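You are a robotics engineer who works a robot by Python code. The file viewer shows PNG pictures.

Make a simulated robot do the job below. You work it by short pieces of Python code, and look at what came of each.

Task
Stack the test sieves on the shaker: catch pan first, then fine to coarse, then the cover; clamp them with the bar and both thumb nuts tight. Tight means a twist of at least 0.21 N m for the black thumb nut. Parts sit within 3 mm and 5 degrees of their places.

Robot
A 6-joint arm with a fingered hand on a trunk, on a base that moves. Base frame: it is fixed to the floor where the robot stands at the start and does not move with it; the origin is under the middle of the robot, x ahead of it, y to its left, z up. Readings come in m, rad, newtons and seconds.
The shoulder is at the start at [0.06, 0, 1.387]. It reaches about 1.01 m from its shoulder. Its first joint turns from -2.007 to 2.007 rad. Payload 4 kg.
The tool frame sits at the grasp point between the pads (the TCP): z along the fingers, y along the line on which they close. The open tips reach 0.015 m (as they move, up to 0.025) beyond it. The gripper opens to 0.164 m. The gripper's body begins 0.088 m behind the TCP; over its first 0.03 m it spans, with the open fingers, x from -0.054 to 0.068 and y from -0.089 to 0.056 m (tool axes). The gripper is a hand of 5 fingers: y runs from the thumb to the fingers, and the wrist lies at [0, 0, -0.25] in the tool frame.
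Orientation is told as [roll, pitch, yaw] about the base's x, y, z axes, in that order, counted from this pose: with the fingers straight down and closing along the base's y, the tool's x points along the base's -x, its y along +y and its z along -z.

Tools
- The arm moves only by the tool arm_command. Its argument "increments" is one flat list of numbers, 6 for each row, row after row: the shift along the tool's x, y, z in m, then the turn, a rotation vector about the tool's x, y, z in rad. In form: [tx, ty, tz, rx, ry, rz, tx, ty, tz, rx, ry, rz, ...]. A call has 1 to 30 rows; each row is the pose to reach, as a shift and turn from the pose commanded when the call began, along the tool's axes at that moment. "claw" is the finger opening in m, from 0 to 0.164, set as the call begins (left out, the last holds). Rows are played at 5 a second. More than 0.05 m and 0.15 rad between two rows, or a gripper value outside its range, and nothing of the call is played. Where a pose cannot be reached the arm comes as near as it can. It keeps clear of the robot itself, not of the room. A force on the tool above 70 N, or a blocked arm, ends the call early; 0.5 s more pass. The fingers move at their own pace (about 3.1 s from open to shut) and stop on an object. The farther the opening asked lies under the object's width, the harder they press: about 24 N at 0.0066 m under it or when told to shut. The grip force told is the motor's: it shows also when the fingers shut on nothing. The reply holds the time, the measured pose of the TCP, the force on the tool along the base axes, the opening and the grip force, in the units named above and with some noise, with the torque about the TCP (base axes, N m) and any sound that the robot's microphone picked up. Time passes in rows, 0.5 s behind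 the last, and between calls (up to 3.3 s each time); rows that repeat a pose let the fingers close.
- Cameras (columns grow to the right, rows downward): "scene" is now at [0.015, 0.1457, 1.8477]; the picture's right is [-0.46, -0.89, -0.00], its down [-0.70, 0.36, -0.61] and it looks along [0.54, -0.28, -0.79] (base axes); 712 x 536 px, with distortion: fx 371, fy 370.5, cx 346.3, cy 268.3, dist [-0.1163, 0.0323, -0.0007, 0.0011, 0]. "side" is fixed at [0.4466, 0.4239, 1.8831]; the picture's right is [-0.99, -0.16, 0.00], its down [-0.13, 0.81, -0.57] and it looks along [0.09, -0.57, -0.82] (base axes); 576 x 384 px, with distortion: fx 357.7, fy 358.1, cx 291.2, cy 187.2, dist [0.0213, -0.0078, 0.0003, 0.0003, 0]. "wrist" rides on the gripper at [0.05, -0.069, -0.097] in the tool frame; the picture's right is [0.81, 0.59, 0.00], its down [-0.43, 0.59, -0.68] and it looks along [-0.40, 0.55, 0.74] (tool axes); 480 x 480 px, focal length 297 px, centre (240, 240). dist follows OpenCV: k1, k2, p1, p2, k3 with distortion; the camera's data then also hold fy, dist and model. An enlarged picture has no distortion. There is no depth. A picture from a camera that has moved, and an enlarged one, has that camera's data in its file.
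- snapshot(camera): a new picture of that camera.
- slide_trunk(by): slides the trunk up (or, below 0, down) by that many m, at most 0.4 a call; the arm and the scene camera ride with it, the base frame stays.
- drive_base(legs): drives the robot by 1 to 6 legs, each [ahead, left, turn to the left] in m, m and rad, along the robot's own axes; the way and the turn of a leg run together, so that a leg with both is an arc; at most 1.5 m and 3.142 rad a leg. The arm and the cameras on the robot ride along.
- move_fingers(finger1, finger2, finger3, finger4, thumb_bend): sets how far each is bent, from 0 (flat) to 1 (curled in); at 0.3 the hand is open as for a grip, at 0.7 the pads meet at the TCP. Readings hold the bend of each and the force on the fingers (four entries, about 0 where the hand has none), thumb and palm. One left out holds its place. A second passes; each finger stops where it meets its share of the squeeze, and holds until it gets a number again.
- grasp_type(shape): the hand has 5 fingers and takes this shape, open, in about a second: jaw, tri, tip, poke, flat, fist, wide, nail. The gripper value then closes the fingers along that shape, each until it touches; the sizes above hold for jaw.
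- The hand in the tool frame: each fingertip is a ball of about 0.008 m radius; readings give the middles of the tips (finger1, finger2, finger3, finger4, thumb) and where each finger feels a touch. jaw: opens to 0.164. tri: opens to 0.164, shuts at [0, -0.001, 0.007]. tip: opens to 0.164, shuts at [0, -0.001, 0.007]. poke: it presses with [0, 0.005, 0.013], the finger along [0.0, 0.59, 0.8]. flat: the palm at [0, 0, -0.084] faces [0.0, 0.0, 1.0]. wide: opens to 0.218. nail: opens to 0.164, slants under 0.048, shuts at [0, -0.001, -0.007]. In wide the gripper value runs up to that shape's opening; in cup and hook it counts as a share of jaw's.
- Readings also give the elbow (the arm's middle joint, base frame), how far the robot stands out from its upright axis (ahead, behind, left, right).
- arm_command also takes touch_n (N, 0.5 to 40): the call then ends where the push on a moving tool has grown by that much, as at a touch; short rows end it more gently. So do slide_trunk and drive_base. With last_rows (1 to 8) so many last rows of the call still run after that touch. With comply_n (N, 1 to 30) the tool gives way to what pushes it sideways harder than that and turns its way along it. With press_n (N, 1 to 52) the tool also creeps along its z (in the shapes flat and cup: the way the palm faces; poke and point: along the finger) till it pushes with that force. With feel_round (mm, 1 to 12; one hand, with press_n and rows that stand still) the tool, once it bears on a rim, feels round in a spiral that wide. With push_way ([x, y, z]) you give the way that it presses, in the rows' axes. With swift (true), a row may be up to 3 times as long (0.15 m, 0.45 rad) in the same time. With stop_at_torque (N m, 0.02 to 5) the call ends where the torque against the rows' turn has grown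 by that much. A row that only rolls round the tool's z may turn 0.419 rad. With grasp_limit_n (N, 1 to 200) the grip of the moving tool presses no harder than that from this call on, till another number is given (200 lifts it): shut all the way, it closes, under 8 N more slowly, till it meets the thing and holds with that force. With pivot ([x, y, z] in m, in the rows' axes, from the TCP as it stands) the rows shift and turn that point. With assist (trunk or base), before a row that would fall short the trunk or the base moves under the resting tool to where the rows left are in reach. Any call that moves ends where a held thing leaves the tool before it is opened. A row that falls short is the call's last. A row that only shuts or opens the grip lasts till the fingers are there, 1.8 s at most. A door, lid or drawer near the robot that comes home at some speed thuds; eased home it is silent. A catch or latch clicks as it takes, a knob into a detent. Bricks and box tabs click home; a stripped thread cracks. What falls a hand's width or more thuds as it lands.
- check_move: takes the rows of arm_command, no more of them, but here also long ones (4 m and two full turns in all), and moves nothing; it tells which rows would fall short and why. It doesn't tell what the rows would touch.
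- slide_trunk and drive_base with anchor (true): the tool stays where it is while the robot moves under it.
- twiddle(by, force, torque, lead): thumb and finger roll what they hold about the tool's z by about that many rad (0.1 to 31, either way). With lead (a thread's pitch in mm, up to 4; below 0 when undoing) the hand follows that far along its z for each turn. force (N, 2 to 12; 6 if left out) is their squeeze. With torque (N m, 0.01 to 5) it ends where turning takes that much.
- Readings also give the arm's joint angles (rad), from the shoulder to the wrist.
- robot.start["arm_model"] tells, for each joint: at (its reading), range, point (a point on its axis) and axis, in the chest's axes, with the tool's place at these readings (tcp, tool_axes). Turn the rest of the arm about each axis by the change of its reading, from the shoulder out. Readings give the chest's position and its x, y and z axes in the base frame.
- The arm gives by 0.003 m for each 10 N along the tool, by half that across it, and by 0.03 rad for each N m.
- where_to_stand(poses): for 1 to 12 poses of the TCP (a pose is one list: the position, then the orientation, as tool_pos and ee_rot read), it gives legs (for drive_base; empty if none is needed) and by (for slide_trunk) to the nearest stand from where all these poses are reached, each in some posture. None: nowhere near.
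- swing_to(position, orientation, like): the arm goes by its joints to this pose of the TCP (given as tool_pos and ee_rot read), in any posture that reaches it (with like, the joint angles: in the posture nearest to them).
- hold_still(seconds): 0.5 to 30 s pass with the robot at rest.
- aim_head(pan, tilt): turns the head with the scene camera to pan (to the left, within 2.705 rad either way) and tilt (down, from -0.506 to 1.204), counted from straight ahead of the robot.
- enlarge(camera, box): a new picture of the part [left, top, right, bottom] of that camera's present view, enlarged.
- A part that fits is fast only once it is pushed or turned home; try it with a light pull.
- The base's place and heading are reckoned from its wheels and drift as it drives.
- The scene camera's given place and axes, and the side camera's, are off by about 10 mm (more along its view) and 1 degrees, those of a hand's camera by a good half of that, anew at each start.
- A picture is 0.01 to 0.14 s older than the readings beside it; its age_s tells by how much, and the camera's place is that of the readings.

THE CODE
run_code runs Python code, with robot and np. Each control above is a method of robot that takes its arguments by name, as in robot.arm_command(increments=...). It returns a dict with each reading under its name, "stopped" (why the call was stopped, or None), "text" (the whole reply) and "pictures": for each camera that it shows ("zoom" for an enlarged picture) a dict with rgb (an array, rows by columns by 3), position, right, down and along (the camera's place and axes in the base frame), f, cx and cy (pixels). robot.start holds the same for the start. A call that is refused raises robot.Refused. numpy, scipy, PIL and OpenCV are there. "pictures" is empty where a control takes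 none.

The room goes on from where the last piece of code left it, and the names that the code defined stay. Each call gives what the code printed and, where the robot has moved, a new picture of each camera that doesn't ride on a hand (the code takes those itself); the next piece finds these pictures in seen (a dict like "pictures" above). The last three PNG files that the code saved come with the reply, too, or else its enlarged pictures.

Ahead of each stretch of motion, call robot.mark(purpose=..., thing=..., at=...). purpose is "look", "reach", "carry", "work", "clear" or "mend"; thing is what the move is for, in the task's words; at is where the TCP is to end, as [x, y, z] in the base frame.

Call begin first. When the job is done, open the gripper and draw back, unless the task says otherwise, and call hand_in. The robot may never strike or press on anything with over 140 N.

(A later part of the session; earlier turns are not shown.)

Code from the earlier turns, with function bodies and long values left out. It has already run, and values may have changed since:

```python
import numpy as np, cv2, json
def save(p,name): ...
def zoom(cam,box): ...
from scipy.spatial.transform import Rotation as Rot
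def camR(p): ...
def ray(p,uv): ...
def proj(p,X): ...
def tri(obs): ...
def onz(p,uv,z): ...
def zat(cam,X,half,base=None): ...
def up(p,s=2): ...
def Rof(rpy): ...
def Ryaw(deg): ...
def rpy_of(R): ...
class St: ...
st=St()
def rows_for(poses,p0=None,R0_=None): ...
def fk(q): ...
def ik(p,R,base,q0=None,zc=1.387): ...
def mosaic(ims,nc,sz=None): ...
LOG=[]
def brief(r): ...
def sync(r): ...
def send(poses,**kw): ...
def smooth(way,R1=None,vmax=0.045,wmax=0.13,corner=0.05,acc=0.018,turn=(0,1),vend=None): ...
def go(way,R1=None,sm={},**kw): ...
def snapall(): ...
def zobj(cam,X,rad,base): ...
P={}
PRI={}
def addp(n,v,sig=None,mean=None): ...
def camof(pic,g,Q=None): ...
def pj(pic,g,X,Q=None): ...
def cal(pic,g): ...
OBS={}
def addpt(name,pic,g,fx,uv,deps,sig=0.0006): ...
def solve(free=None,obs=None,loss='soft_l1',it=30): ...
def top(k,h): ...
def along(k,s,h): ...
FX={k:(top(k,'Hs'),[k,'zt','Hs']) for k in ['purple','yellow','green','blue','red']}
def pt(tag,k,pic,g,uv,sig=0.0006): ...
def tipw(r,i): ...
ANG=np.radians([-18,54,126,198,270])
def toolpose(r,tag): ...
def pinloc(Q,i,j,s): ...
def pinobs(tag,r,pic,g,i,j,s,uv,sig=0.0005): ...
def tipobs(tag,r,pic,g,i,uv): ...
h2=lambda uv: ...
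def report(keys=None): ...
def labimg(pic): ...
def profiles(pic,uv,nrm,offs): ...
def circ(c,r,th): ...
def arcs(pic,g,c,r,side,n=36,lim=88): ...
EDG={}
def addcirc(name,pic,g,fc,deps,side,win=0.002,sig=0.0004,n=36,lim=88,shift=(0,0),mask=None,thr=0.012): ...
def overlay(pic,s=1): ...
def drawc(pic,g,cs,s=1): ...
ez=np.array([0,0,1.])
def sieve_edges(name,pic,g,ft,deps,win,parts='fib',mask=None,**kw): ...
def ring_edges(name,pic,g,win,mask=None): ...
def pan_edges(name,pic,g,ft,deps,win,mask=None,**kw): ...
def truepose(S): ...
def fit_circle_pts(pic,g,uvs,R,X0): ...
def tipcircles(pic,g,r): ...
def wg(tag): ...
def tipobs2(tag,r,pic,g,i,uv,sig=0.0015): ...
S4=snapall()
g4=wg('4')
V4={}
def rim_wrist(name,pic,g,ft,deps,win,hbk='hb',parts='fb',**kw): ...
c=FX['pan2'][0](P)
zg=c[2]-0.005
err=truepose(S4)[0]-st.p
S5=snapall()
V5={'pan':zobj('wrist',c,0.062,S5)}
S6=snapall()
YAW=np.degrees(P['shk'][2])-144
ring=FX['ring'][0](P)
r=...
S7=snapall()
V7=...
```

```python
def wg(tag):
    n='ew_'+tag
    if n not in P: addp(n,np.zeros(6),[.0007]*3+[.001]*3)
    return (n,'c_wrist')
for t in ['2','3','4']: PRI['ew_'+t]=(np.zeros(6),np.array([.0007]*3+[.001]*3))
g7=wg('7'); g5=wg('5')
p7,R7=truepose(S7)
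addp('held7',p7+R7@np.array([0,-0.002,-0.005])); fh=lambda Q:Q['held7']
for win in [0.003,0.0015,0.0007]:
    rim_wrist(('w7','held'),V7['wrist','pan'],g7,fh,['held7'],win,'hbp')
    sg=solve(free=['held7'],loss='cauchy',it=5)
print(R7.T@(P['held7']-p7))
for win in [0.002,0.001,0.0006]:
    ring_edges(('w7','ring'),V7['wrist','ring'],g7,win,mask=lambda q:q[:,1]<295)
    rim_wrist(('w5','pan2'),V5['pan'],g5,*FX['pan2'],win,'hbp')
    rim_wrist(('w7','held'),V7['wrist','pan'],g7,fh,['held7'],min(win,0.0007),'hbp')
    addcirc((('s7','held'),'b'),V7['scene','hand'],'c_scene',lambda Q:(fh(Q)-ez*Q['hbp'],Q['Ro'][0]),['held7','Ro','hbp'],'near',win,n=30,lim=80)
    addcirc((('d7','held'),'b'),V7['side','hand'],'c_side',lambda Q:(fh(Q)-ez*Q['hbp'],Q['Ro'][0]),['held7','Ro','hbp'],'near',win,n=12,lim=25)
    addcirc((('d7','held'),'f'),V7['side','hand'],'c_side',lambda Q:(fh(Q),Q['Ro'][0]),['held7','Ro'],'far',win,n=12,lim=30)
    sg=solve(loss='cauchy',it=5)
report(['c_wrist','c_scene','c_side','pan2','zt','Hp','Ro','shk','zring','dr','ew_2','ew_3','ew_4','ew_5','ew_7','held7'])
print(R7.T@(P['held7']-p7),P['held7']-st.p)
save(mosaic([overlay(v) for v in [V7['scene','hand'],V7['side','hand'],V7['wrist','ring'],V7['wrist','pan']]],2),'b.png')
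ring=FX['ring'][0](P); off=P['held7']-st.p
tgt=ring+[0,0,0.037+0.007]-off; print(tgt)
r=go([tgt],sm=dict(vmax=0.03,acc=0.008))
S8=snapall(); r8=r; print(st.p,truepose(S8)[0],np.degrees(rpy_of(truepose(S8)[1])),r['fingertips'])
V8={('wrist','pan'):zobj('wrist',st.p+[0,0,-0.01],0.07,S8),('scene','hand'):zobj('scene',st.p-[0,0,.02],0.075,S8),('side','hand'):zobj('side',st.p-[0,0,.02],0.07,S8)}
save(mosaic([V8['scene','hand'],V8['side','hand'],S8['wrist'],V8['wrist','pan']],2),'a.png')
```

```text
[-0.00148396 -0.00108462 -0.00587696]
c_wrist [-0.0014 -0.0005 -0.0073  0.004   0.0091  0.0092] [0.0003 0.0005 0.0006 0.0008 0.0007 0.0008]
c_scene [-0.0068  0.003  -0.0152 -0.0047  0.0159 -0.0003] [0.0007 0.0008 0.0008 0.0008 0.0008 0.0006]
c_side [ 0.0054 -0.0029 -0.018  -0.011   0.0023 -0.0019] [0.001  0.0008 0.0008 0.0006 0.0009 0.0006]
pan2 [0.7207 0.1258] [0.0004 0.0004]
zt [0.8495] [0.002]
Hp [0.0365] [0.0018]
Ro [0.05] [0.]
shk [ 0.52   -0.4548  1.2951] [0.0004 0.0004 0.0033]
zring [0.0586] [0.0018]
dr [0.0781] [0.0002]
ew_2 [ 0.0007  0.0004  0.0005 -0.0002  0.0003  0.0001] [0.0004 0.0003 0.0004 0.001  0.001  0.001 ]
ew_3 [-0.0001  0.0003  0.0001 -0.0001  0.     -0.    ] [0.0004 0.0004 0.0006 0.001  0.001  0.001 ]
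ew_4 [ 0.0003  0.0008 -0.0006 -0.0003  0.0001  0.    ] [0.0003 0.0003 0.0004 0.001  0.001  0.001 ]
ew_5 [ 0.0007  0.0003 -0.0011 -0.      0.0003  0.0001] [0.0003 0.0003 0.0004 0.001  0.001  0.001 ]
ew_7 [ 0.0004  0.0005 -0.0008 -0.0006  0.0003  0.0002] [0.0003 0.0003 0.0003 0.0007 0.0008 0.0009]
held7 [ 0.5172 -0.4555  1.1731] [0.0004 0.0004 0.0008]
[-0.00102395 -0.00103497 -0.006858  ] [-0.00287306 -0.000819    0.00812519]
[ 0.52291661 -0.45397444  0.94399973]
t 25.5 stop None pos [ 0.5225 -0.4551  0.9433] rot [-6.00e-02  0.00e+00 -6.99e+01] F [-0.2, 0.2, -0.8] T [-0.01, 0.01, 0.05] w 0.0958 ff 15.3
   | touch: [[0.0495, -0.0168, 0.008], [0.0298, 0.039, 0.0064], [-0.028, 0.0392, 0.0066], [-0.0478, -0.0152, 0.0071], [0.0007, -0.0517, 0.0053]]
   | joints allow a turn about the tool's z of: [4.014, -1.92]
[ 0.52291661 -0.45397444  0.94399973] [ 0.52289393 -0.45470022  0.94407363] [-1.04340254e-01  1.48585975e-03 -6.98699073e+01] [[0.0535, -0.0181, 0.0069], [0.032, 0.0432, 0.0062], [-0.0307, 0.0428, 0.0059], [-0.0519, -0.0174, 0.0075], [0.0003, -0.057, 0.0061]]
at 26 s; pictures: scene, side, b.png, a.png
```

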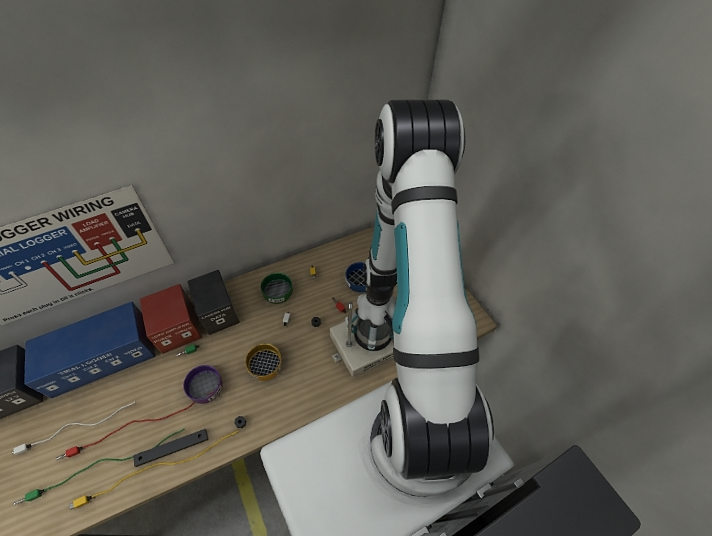

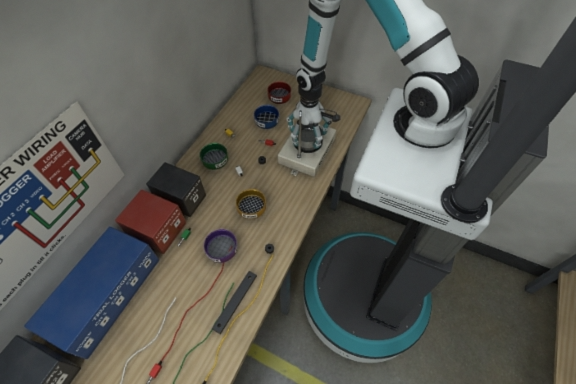

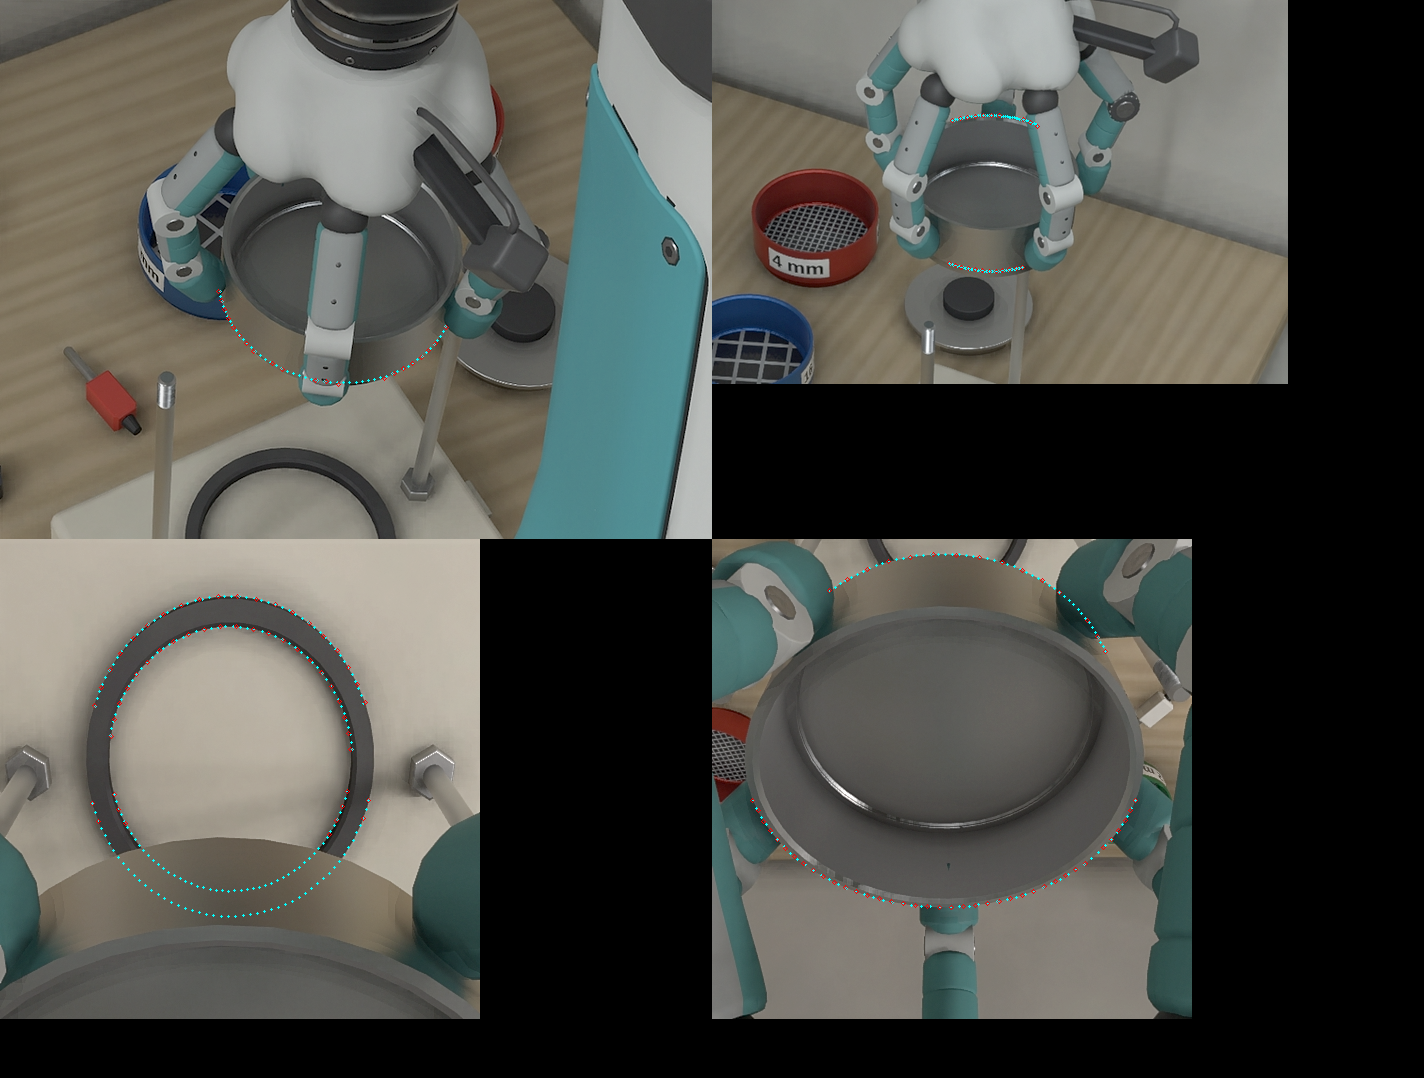

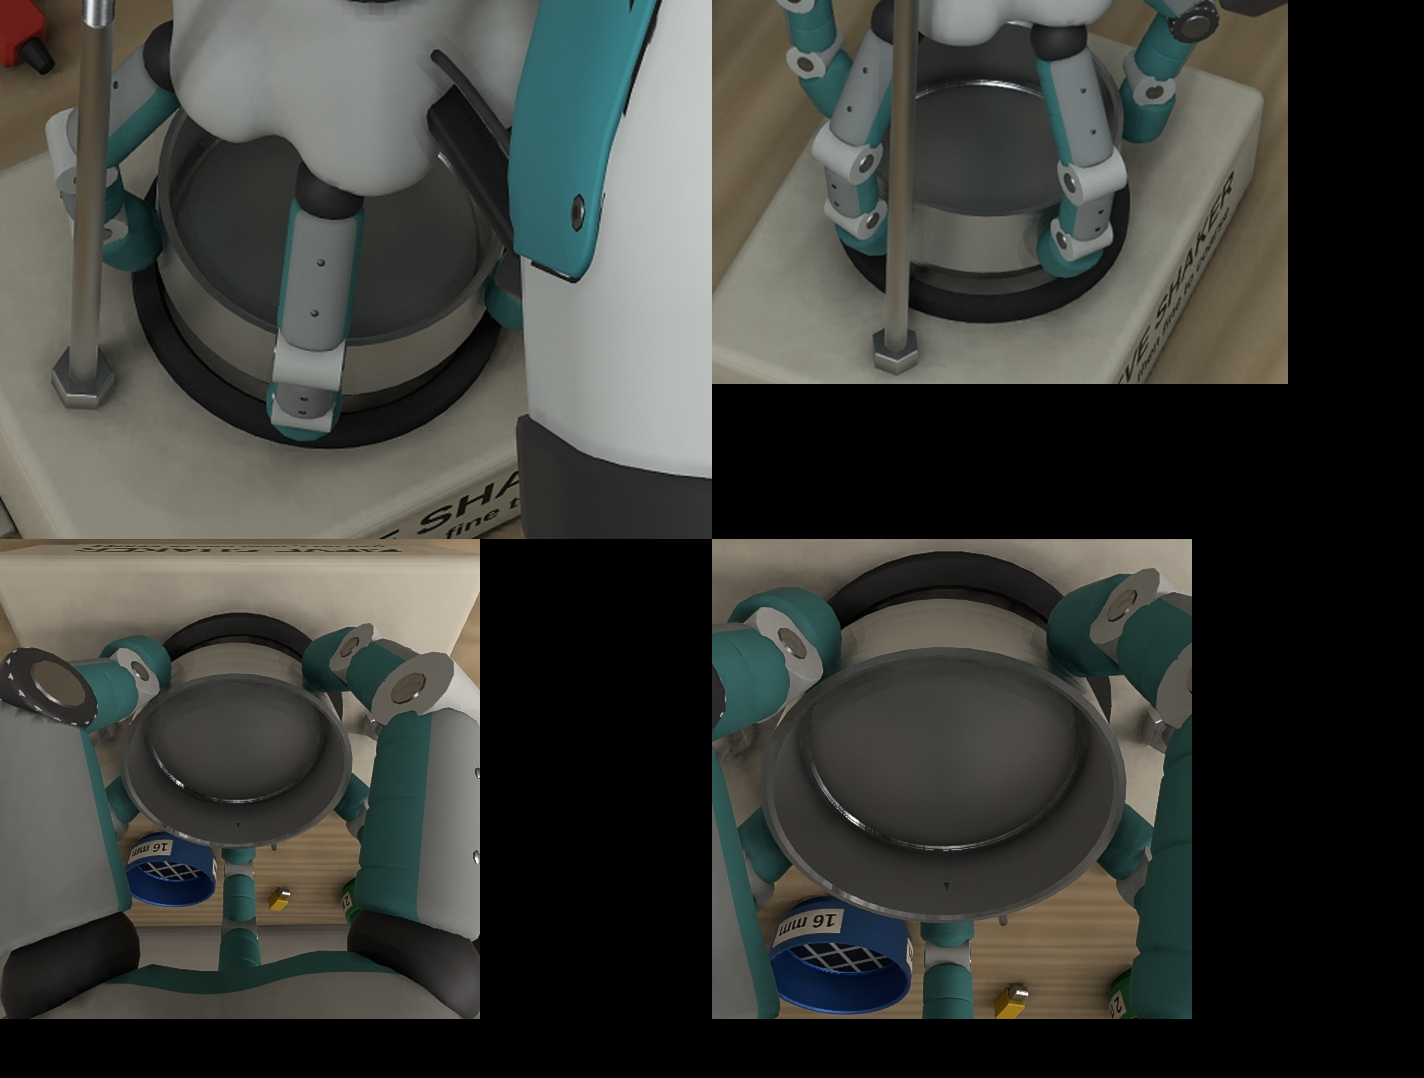

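```python
g8=wg('8'); p8,R8=truepose(S8)
addp('held8',p8+R8@(R7.T@(P['held7']-p7))); fh8=lambda Q:Q['held8']
def sg_(tag):
    n='es_'+tag
    if n not in P: addp(n,np.zeros(6),[.0002]*3+[.0003]*3)
    return (n,'c_scene')
gs8=sg_('8')
def notgreen(pic):
    a=np.asarray(pic['rgb']).astype(float); m=(a[...,1]>a[...,0]*1.25+3)&(a[...,2]>a[...,0]*1.2+3)&(abs(a[...,1]-a[...,2])<0.2*a[...,1]+3)
    m=cv2.morphologyEx(m.astype(np.uint8),cv2.MORPH_OPEN,np.ones((5,5),np.uint8)); m=cv2.dilate(m,np.ones((13,13),np.uint8))
    H,W=m.shape
    return lambda q:m[np.clip(q[:,1].astype(int),0,H-1),np.clip(q[:,0].astype(int),0,W-1)]==0
ft,deps=FX['ring']
for win in [0.0015,0.0008,0.0005]:
    pw=V8['wrist','pan']; ps=V8['scene','hand']; pd=V8['side','hand']
    rim_wrist(('w8','held'),pw,g8,fh8,['held8'],win,'hbp',mask=notgreen(pw))
    addcirc((('w8','ring'),'no'),pw,g8,lambda Q:(ft(Q)-ez*Q['hr'],Q['Rro'][0]),deps+['Rro','hr'],'near',win,n=20,lim=32,sig=0.0003,mask=notgreen(pw))
    addcirc((('s8','ring'),'no'),ps,gs8,lambda Q:(ft(Q)-ez*Q['hr'],Q['Rro'][0]),deps+['Rro','hr'],'near',win,n=30,lim=75,mask=notgreen(ps))
    addcirc((('s8','held'),'b'),ps,gs8,lambda Q:(fh8(Q)-ez*Q['hbp'],Q['Ro'][0]),['held8','Ro','hbp'],'near',win,n=30,lim=75,mask=notgreen(ps))
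    addcirc((('d8','held'),'b'),pd,'c_side',lambda Q:(fh8(Q)-ez*Q['hbp'],Q['Ro'][0]),['held8','Ro','hbp'],'near',win,n=12,lim=25,mask=notgreen(pd))
    sg=solve(loss='cauchy',it=5)
report(['c_wrist','shk','zring','ew_8','es_8','held8'])
print('offset pan-ring',P['held8']-FX['ring'][0](P),'held-cmd',P['held8']-st.p)
save(mosaic([overlay(v) for v in [ps,pd,pw]],2),'b.png'); robot.snapshot(camera='side');
```

```text
c_wrist [-0.0014 -0.0005 -0.0073  0.0036  0.0094  0.0091] [0.0003 0.0005 0.0006 0.0008 0.0007 0.0008]
shk [ 0.5202 -0.4548  1.2954] [0.0004 0.0004 0.0033]
zring [0.0586] [0.0018]
ew_8 [-0.0007 -0.0007 -0.0006  0.0002 -0.0002  0.    ] [0.0003 0.0003 0.0004 0.001  0.001  0.001 ]
es_8 [-0.     -0.0001  0.      0.0002 -0.     -0.    ] [0.0002 0.0002 0.0002 0.0002 0.0002 0.0003]
held8 [ 0.521  -0.4569  0.9499] [0.0004 0.0004 0.0008]
offset pan-ring [ 0.0008426  -0.00212602  0.04175453] held-cmd [-0.00187729 -0.00291113  0.00593146]
at 26 s; pictures: b.png
```

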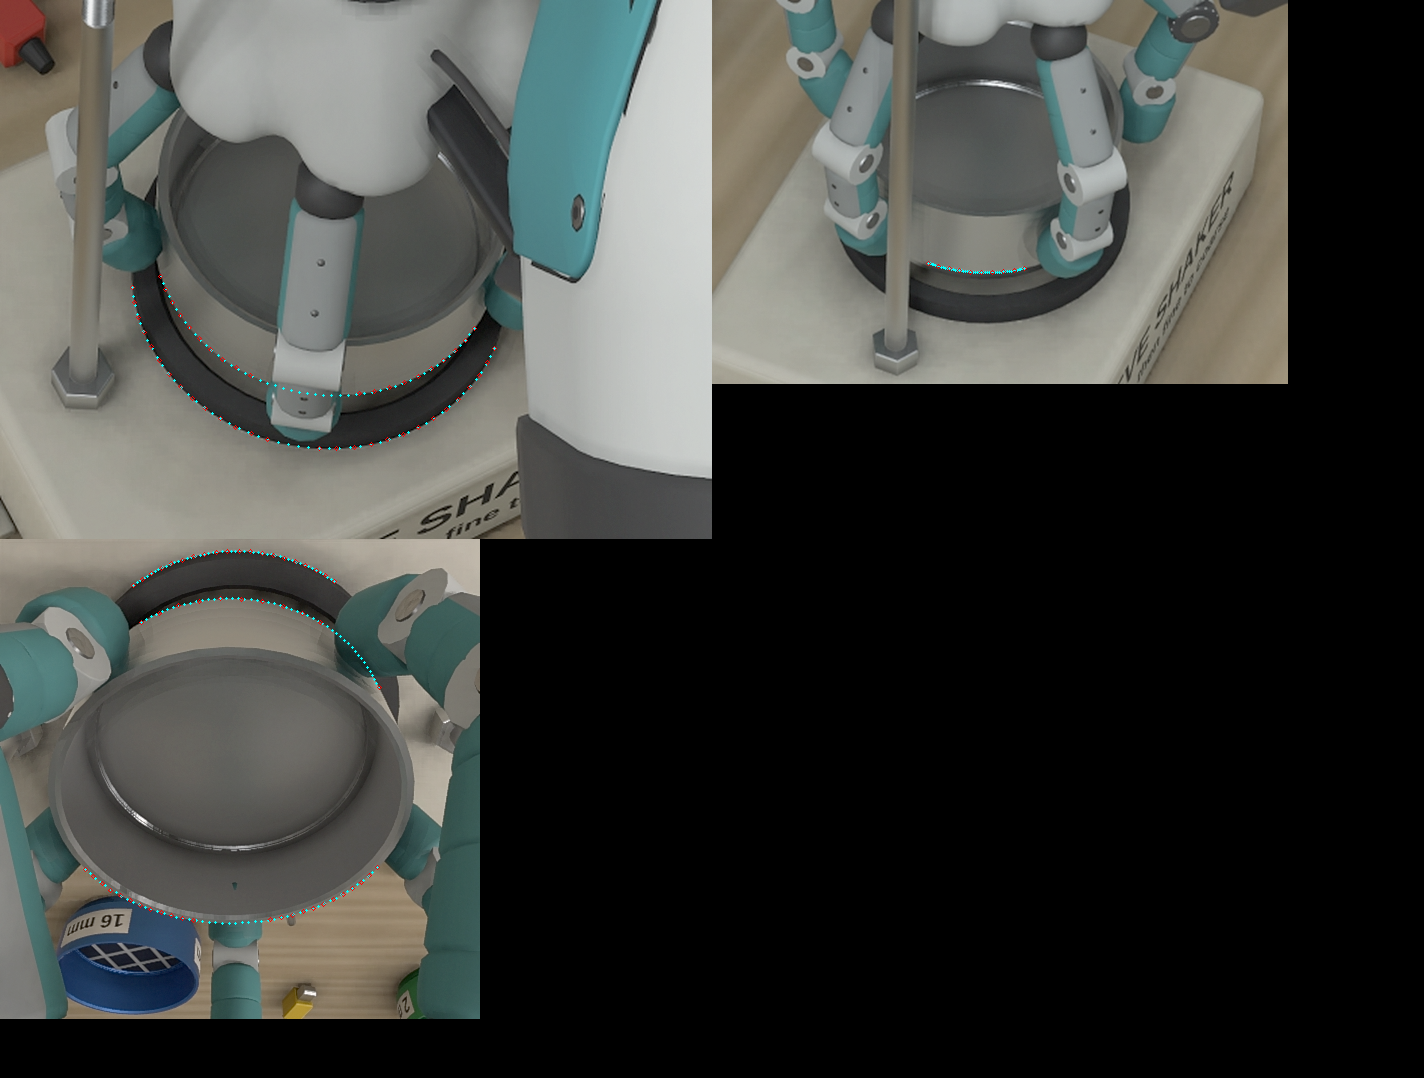

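```python
d=P['held8']-FX['ring'][0](P); p0=st.p.copy(); xy=np.array([-d[0],-d[1],0])
poses=[(p0+xy*f+[0,0,-z],st.R) for f,z in [(0.7,0.001),(1,0.003),(1,0.006),(1,0.009),(1,0.011),(1,0.0125),(1,0.014),(1,0.0155)]]
r=send(poses,touch_n=5)
S9=snapall(); r9=r; p9,R9=truepose(S9); print(p9,p9-p8)
V9={('wrist','pan'):zobj('wrist',st.p+[0,0,-0.01],0.07,S9),('scene','hand'):zobj('scene',st.p-[0,0,.02],0.075,S9),('side','hand'):zobj('side',st.p-[0,0,.02],0.07,S9)}
save(mosaic([V9['scene','hand'],V9['side','hand'],V9['wrist','pan']],2),'a.png')
```

```text
t 27.7 stop stopped in row 8: the force on the tool changed by as much as was asked; the commanded pose now lies on the row's line, as far along as the tool got pos [ 0.523  -0.4535  0.9312] rot [-6.00e-02 -1.10e-01 -6.99e+01] F [-0.1, -2.4, 0.3] T [0.01, 0.0, 0.01] w 0.0959 ff 15.5
   | touch: [[0.0492, -0.017, 0.0066], [0.0286, 0.0386, 0.0058], [-0.0284, 0.039, 0.0062], [-0.0476, -0.0162, 0.0072], [0.0012, -0.0522, 0.0059]]
   | joints allow a turn about the tool's z of: [4.014, -2.094]
   | stopped in row 8: the force on the tool changed by as much as was asked; the commanded pose now lies on the row's line, as far along as the tool got
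[ 0.52215453 -0.45230371  0.93228219] [-0.00073939  0.00239651 -0.01179144]
at 28 s; pictures: scene, side, a.png
```

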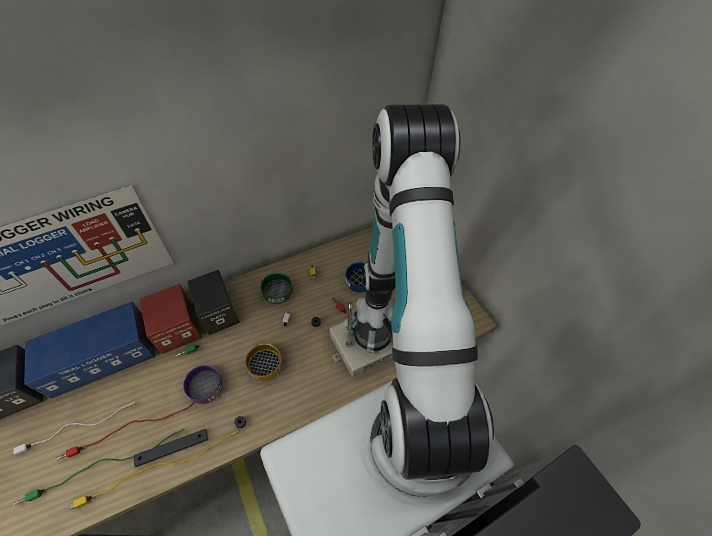

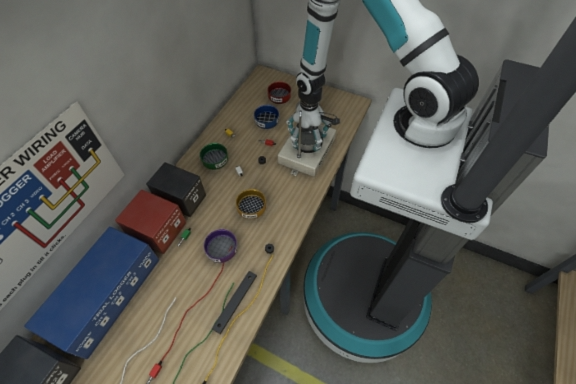

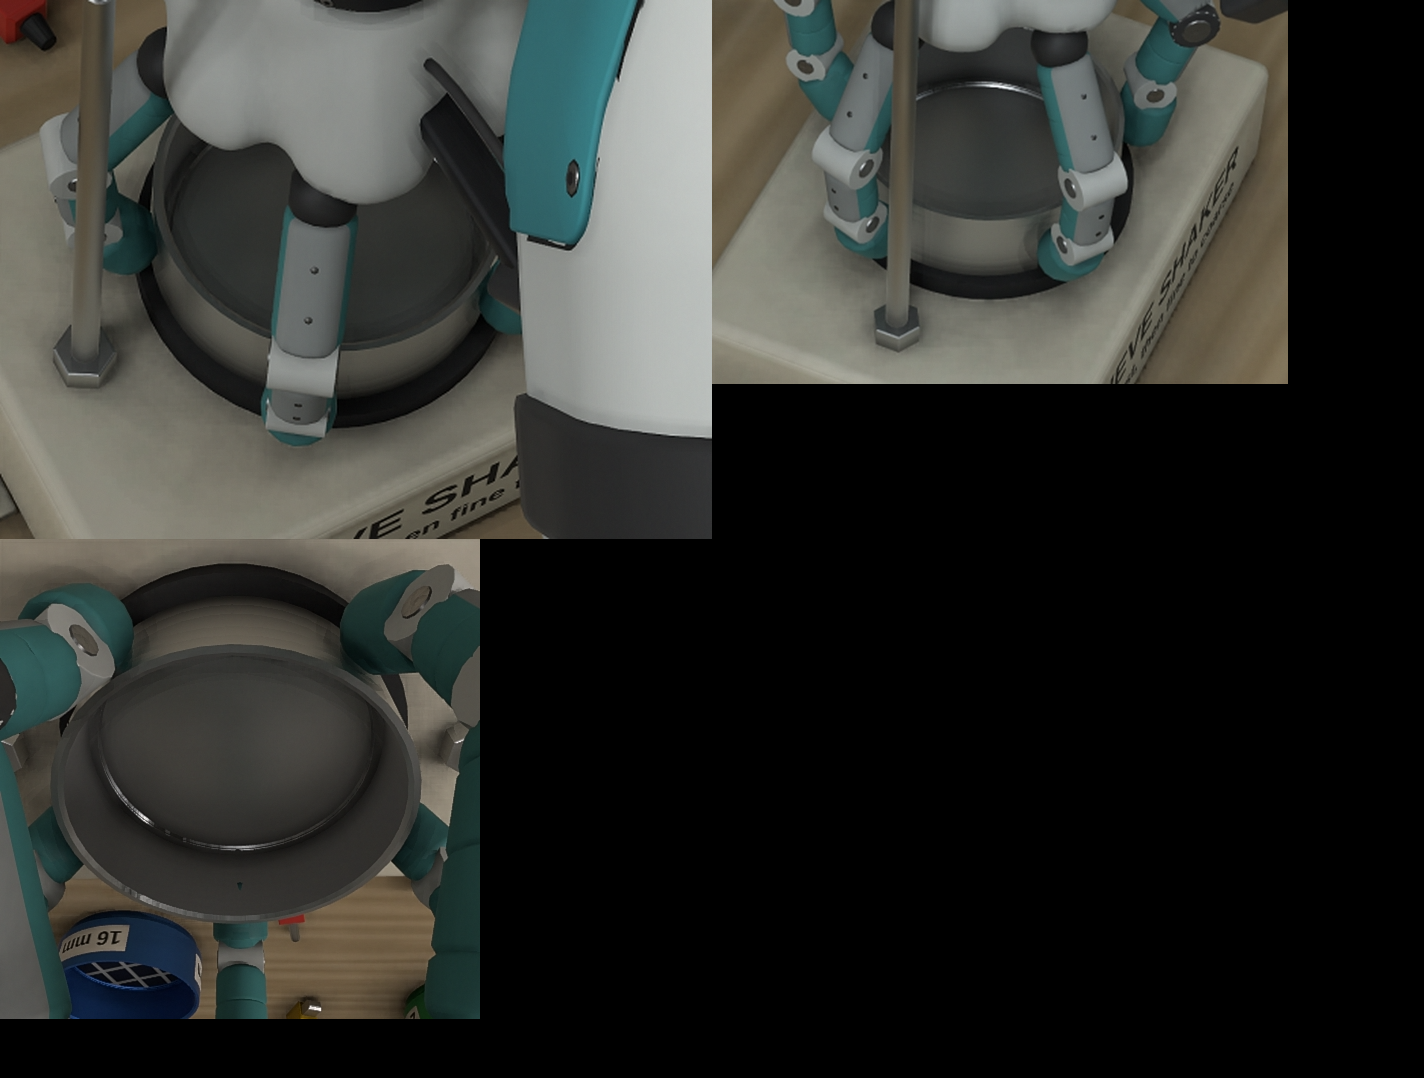

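```python
st.p=np.r_[(p0+xy)[:2],0.932]; st.R=Ryaw(YAW)
def send(poses,**kw):
    r=robot.arm_command(increments=rows_for(poses),**kw); st.last=r; LOG.append(r)
    if 'press_n' in kw or 'comply_n' in kw: sync(r)
    elif r['stopped'] and 'lies on the row' in r['stopped']:
        import re
        n=int(re.search(r'row (\d+)',r['stopped']).group(1)); pts=[st.p]+[np.array(p) for p,_ in poses]; Rs=[st.R]+[R for _,R in poses]
        a,b=pts[n-1],pts[n]; m=np.array(r['tool_pos'])+[0,0,0.0007]; u=(b-a)/(np.linalg.norm(b-a)+1e-12)
        st.p=a+u*((m-a)@u); st.R=Rs[n]
    elif r['stopped']: sync(r)
    else: st.p=np.array(poses[-1][0],float); st.R=poses[-1][1]
    brief(r); return r
def brief(r):
    print('t',r['time'],'stop',r['stopped'],'pos',np.round(r['tool_pos'],4),'rot',np.round(np.degrees(r['ee_rot']),2).tolist(),'F',r['wrist_force'],'T',r['ft_torque'],'w',r['gripper_width'],'ff',r['finger_force'],r.get('finger forces'))
    for l in r['text'].split('\n'):
        if not any(l.startswith(k) for k in ['time','tool_pos','ee_rot','wrist_force','ft_torque','gripper_width','finger_force','shape','bend','finger forces','fingertips','joint angles','elbow','trunk travel','robot x','stands out','chest','head pan','joints allow','touch','stopped in']): print('   |',l)
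fl=lambda v:[float(x) for x in v]
ZS=1.165
def release_and_reach(prev,k,name,yaw=None,mid=None,claw=0.122):
    c=FX[k][0](P); R1=Ryaw(YAW if yaw is None else yaw)
    up_=np.r_[st.p[:2],ZS+0.03]
    robot.mark(purpose='clear',thing=prev,at=fl(up_))
    send([(st.p,st.R)],claw=claw)
    dirn=c[:2]-st.p[:2]; dirn/=np.linalg.norm(dirn)
    way=[up_,np.r_[st.p[:2]+dirn*0.17,ZS+0.02] if mid is None else mid,(c[0],c[1],c[2]+0.13),(c[0],c[1],c[2]+0.028)]
    poses=smooth(way,R1,corner=[0.045,0.07,0.07],turn=(0.45,0.95),vmax=0.046)
    check_rods(poses,0.015)
    robot.mark(purpose='reach',thing=name,at=fl(c-[0,0,0.005]))
    return send(poses)
def check_rods(poses,below,rad=0.10):
    """least clearance of the hand's envelope from the rods, outside the vertical shaft"""
    pts=np.array([st.p]+[p for p,_ in poses]); t=np.linspace(0,len(pts)-1,600); q=np.array([np.interp(t,np.arange(len(pts)),pts[:,j]) for j in range(3)]).T
    worst=9; cen=P['shk'][:2]
    for k in ['rodL_top','rodR_top']:
        rt=FX[k][0](P); dh=np.linalg.norm(q[:,:2]-rt[:2],axis=1)-rad; dv=q[:,2]-below-rt[2]
        cl=np.maximum(dh,dv); out=np.linalg.norm(q[:,:2]-cen,axis=1)>0.004
        if out.any(): worst=min(worst,cl[out].min())
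    print('rows',len(poses),'rod clearance',round(worst,3)); assert worst>0.012 and len(poses)<=30
r=release_and_reach('catch pan','purple','1 mm sieve')
def look_sieve(k,tag):
    S=snapall(); g=wg(tag); c=FX[k][0](P); z=zobj('wrist',c,0.064,S); old=P[k].copy()
    addp('tmp3',c); f=lambda Q:Q['tmp3']
    for win in [0.004,0.002,0.0008]:
        rim_wrist(('tmp','x'),z,g,f,['tmp3'],win,mask=notgreen(z) if k!='green' else None); solve(free=['tmp3'],loss='cauchy',it=5)
    res=np.concatenate([OBS[(('tmp','x'),p)][1](P) for p in 'fb' if (('tmp','x'),p) in OBS])
    print(k,'seen at',P['tmp3'].round(4),'vs model',(P['tmp3']-c).round(4),'n',len(res),'med res',np.median(abs(res)).round(2),'cmd err',(truepose(S)[0]-st.p).round(4))
    im=overlay(z)
    for p in 'fb': OBS.pop((('tmp','x'),p),None);EDG.pop((('tmp','x'),p),None)
    return S,z,im,P['tmp3'].copy()
S,z,im,cs_=look_sieve('purple','p1')
ring=FX['ring'][0](P)
zs=zobj('scene',ring+[0,0,0.015],0.075,S); zd=zobj('side',ring+[0,0,0.015],0.075,S)
save(mosaic([im,S['wrist'],drawc(zs,'c_scene',[(ring+[0,0,0.03],0.05)]),drawc(zd,'c_side',[(ring+[0,0,0.03],0.05)])],2),'a.png')
```

```text
t 29.3 stop None pos [ 0.5216 -0.4514  0.9322] rot [-0.06, -0.11, -69.9] F [-0.3, 0.7, 0.1] T [-0.01, -0.03, 0.02] w 0.122 ff 0.0 [0.0, 0.0, 0.0, 0.1, 0.1, 0.0]
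   | mean force: [-0.07, -0.82, 0.32]
rows 21 rod clearance 0.003
Traceback (most recent call last):
  File "code27", line 40, in <module>
    r=release_and_reach('catch pan','purple','1 mm sieve')
  File "code27", line 28, in release_and_reach
    check_rods(poses,0.015)
    ~~~~~~~~~~^^^^^^^^^^^^^
  File "code27", line 39, in check_rods
    print('rows',len(poses),'rod clearance',round(worst,3)); assert worst>0.012 and len(poses)<=30
                                                                    ^^^^^^^^^^^^^^^^^^^^^^^^^^^^^^
AssertionError
at 29 s; pictures: scene, side
```

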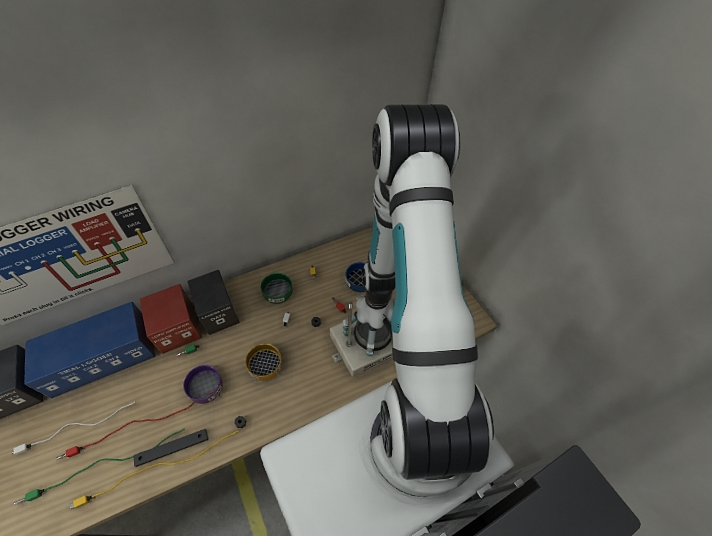

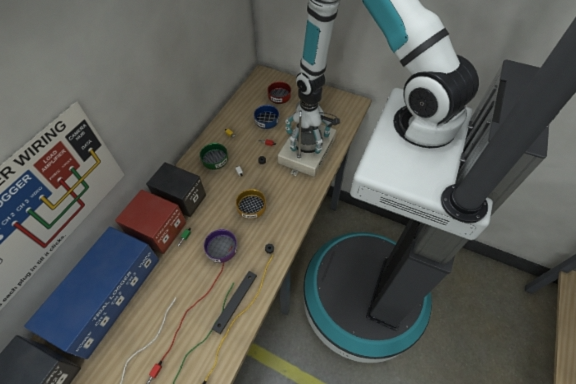

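```python
def hand_balls(w,held=None):
    B=[]; rt=w/2+0.008
    rm=np.interp(w,[0,0.05,0.1,0.125,0.164],[0.06,0.072,0.079,0.079,0.075]); rd=np.interp(w,[0,0.1,0.125,0.164],[0.024,0.066,0.075,0.086])
    for a in ANG:
        ch=np.array([[0.047,-0.088],[rm,-0.044],[rd,-0.014],[rt,0.007]])
        for i in range(3):
            for t in np.linspace(0,1,5):
                r_,z_=ch[i]*(1-t)+ch[i+1]*t; B.append([r_*np.cos(a),r_*np.sin(a),z_,0.010])
    for a in np.linspace(0,6.283,24):
        for z_ in (-0.095,-0.12): B.append([0.046*np.cos(a),0.046*np.sin(a),z_,0.012])
        if held=='sieve':
            for z_ in (0,0.015,0.03): B.append([0.046*np.cos(a),0.046*np.sin(a),z_,0.005])
    if held=='sieve':
        for x_ in np.linspace(-.03,.03,7):
            for y_ in np.linspace(-.03,.03,7): B.append([x_,y_,0.03,0.005])
    for r_ in (0.06,0.08,0.097): B.append([r_*np.cos(-.9425),r_*np.sin(-.9425),-0.11,0.018])
    return np.array(B)
def check_rods(poses,w=0.122,held=None,need=0.005):
    B=hand_balls(w,held); pl=[(st.p,st.R)]+list(poses); worst=(9,0)
    for n in range(len(pl)-1):
        for t in np.linspace(0,1,6):
            p=pl[n][0]*(1-t)+pl[n+1][0]*t; R=pl[n][1]@Rot.from_rotvec(t*Rot.from_matrix(pl[n][1].T@pl[n+1][1]).as_rotvec()).as_matrix(); X=p+B[:,:3]@R.T
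            for k in ['rodL_top','rodR_top']:
                rt=FX[k][0](P); d=np.hypot(np.linalg.norm(X[:,:2]-rt[:2],axis=1),np.maximum(0,X[:,2]-rt[2]))-B[:,3]-0.004
                worst=min(worst,(d.min(),n+1))
    print('rows',len(poses),'rod clearance',np.round(worst,4)); assert worst[0]>need and len(poses)<=30
def reach_from_stack(k,name,yaw=None,mid=None,above=0.028,claw=None,dz=0.005):
    c=FX[k][0](P); R1=Ryaw(YAW if yaw is None else yaw)
    up_=np.r_[st.p[:2],1.205]
    dirn=c[:2]-st.p[:2]; dist=np.linalg.norm(dirn); dirn/=dist
    if dist>0.4 or mid is not None: way=[up_,np.r_[st.p[:2]+dirn*0.19,1.185] if mid is None else mid,(c[0],c[1],c[2]+0.14),(c[0],c[1],c[2]+above)]; cr=[0.05,0.09,0.07]
    else: way=[up_,(c[0],c[1],1.18),(c[0],c[1],c[2]+above)]; cr=[0.05,0.1]
    poses=smooth(way,R1,corner=cr,turn=(0.45,0.92),vmax=0.046)
    check_rods(poses)
    robot.mark(purpose='reach',thing=name,at=fl(c-[0,0,dz]))
    return send(poses,**({} if claw is None else {'claw':claw}))
def look_sieve(k,tag):
    S=snapall(); g=wg(tag); c=FX[k][0](P); z=zobj('wrist',c,0.064,S); old=P[k].copy()
    addp('tmp3',c); f=lambda Q:Q['tmp3']
    for win in [0.004,0.002,0.0008]:
        rim_wrist(('tmp','x'),z,g,f,['tmp3'],win,mask=notgreen(z) if k!='green' else None); solve(free=['tmp3'],loss='cauchy',it=5)
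    res=np.concatenate([OBS[(('tmp','x'),p)][1](P) for p in 'fb' if (('tmp','x'),p) in OBS])
    print(k,'seen at',P['tmp3'].round(4),'vs model',(P['tmp3']-c).round(4),'n',len(res),'med res',np.median(abs(res)).round(2),'cmd err',(truepose(S)[0]-st.p).round(4))
    im=overlay(z)
    for p in 'fb': OBS.pop((('tmp','x'),p),None);EDG.pop((('tmp','x'),p),None)
    return S,z,im,P['tmp3'].copy()
r=reach_from_stack('purple','1 mm sieve')
S,z,im,cs_=look_sieve('purple','p1')
ring=FX['ring'][0](P)
def stackviews(S,h):
    ring=FX['ring'][0](P); zs=zobj('scene',ring+[0,0,h-0.02],0.08,S); zd=zobj('side',ring+[0,0,h-0.02],0.08,S)
    return [drawc(zs,'c_scene',[(ring+[0,0,h],0.05)]),drawc(zd,'c_side',[(ring+[0,0,h],0.05)])]
save(mosaic([im,S['wrist']]+stackviews(S,0.03),2),'a.png')
```

```text
rows 21 rod clearance [0.0101 1.    ]
t 34.5 stop None pos [ 0.7325 -0.0081  0.912 ] rot [-0.23, 0.0, -69.67] F [0.0, 0.1, -0.4] T [0.01, -0.01, 0.0] w 0.1221 ff 0.1 [0.0, 0.0, 0.0, 0.1, 0.1, 0.0]
purple seen at [ 0.7329 -0.009   0.8859] vs model [ 0.0008 -0.0006 -0.    ] n 51 med res 0.46 cmd err [-0.0007  0.0009 -0.0007]
at 35 s; pictures: scene, side, a.png
```

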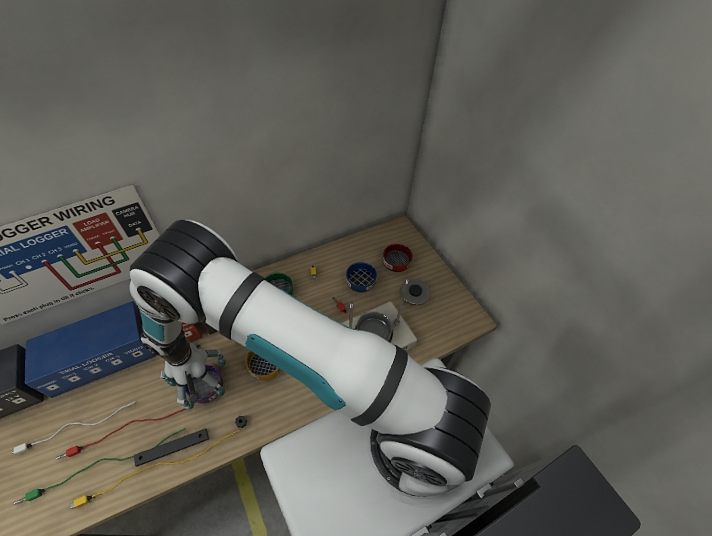

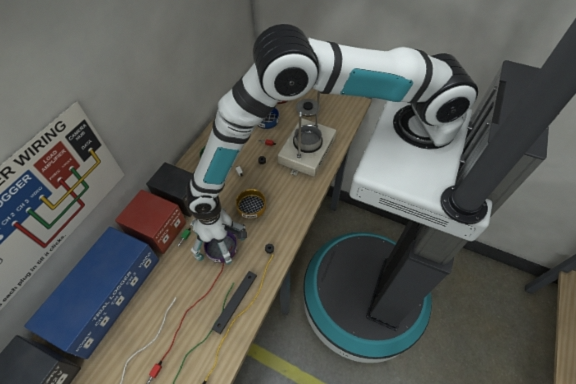

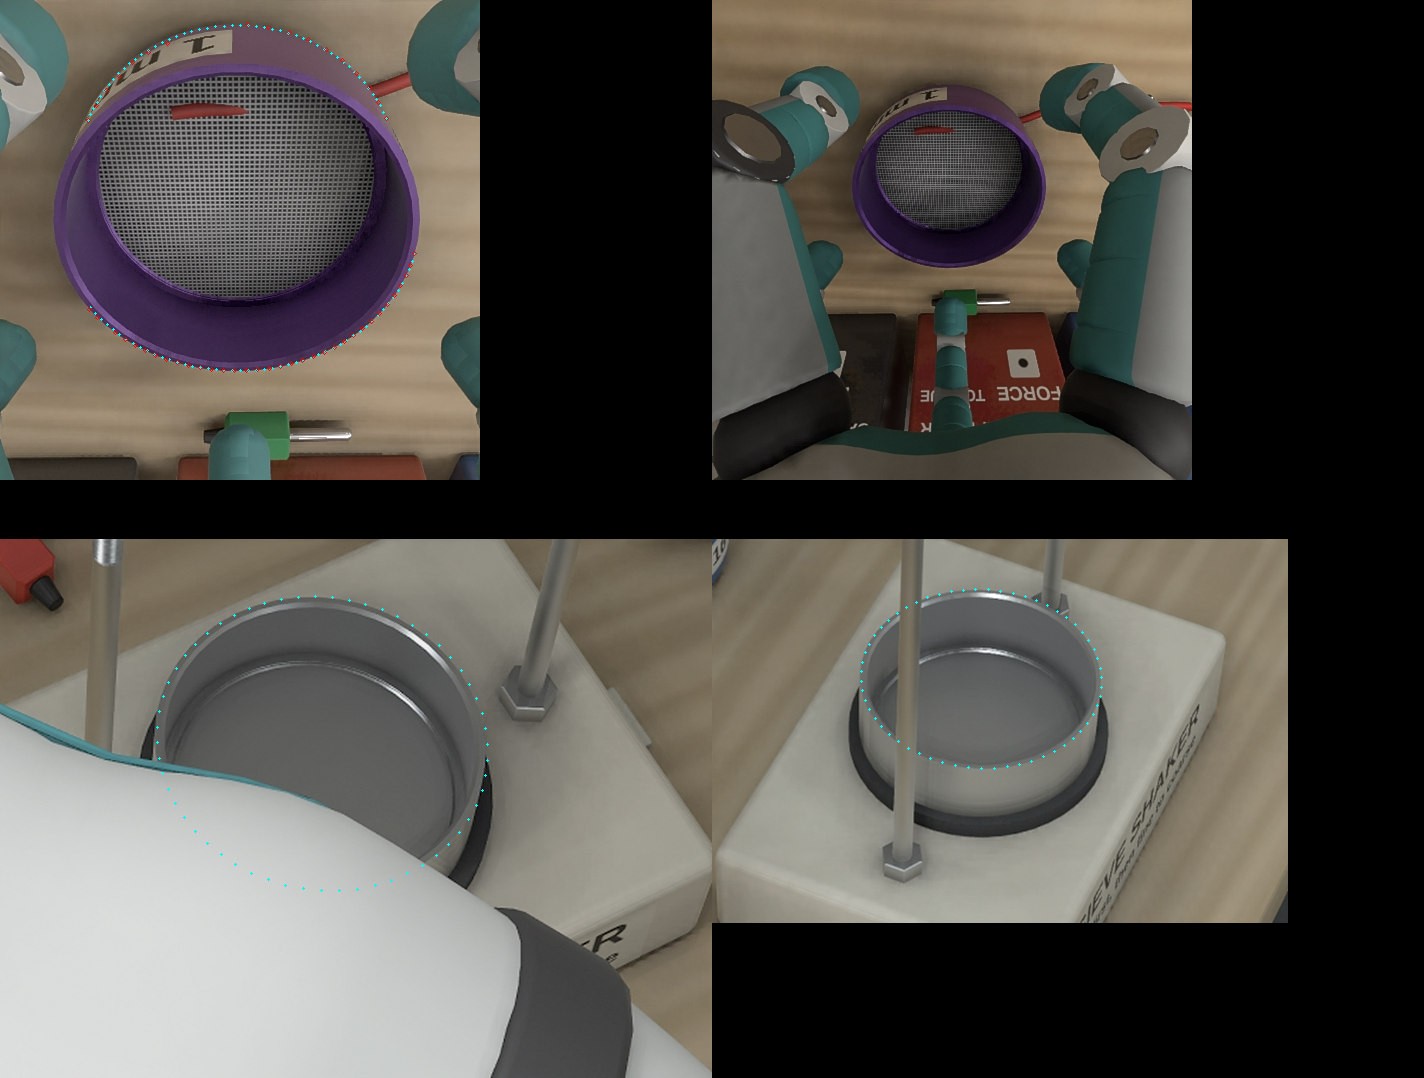

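```python
def fit_stack(i,S,cams=('side',),tag='',parts='fb',wins=(0.0015,0.0008,0.0005)):
    n='stk%d'%i; ring=FX['ring'][0](P)
    if n not in P:
        prev=P['stk%d'%(i-1)] if i else ring
        addp(n,prev+[0,0,0.03],[.001,.001,.0005])
    f=lambda Q:Q[n]; pics=[]
    for cam in cams:
        pics.append((zobj(cam,P[n]-[0,0,0.015],0.075,S),'c_'+cam,cam))
    for win in wins:
        for z,g,cam in pics: sieve_edges((tag+cam,n),z,g,f,[n],win,parts=parts)
        solve(free=[n],loss='cauchy',it=5)
    print(n,'rel. ring',(P[n]-ring).round(4)); return [overlay(z) for z,_,_ in pics]
ims=fit_stack(0,S,('side',),'p1')
def grab(k,name,cs_,tag):
    err=truepose(snapall())[0]-st.p
    tgt=np.r_[cs_[:2]-0.5*err[:2],FX[k][0](P)[2]-0.005]
    robot.mark(purpose='reach',thing=name,at=fl(tgt))
    go([tgt],sm=dict(acc=0.008))
    S,z,im,c2=look_sieve(k,tag)
    if np.linalg.norm(c2[:2]-cs_[:2])>0.003: save(mosaic([im,S['wrist']],2),'a.png'); raise RuntimeError('part moved')
    save(mosaic([im,S['wrist']],2),'a.png')
    r=send([(st.p,st.R)],claw=0.085,grasp_limit_n=15); print(r.get('touch'))
    assert 0.092<r['gripper_width']<0.102 and r['finger_force']>8
    return r
def inhand(tag,green=False):
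    S=snapall(); p,R=truepose(S); g=wg(tag); z=zobj('wrist',p,0.068,S); n='held'+tag
    addp(n,p+R@np.array([-0.001,-0.001,-0.006])); f=lambda Q:Q[n]
    for win in [0.003,0.0015,0.0006]:
        rim_wrist(('w'+tag,'held'),z,g,f,[n],win,mask=notgreen(z)); solve(free=[n],loss='cauchy',it=5)
    loc=R.T@(P[n]-p); print('in hand',loc.round(4)); return S,z,loc
r=grab('purple','1 mm sieve',cs_,'p2')
S,z,loc=inhand('p3')
save(mosaic([overlay(z)]+ims,2),'b.png')
```

```text
stk0 rel. ring [0.0004 0.0003 0.03  ]
t 35.7 stop None pos [ 0.7333 -0.0097  0.8791] rot [-0.23, 0.0, -69.67] F [-0.4, 0.3, 0.5] T [0.03, -0.01, 0.03] w 0.1221 ff 0.1 [0.0, 0.0, 0.0, 0.0, 0.1, 0.0]
purple seen at [ 0.7312 -0.0087  0.8858] vs model [-0.0009 -0.0003 -0.0001] n 48 med res 0.11 cmd err [-0.0008  0.0008 -0.0015]
t 37.1 stop None pos [ 0.7333 -0.0096  0.8793] rot [-0.17, -0.11, -69.9] F [0.4, -0.5, 0.0] T [0.04, 0.01, -0.01] w 0.0952 ff 15.0 [12.6, 13.3, 12.7, 13.0, 12.7, 0.0]
   | mean force: [-0.05, -0.02, -0.16]
[[0.0489, -0.0171, 0.0062], [0.03, 0.04, 0.0069], [-0.0292, 0.0401, 0.0057], [-0.0467, -0.016, 0.0073], [0.0007, -0.0506, 0.0059]]
in hand [-0.0009 -0.0002 -0.0064]
at 37 s; pictures: scene, side, a.png, b.png
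```

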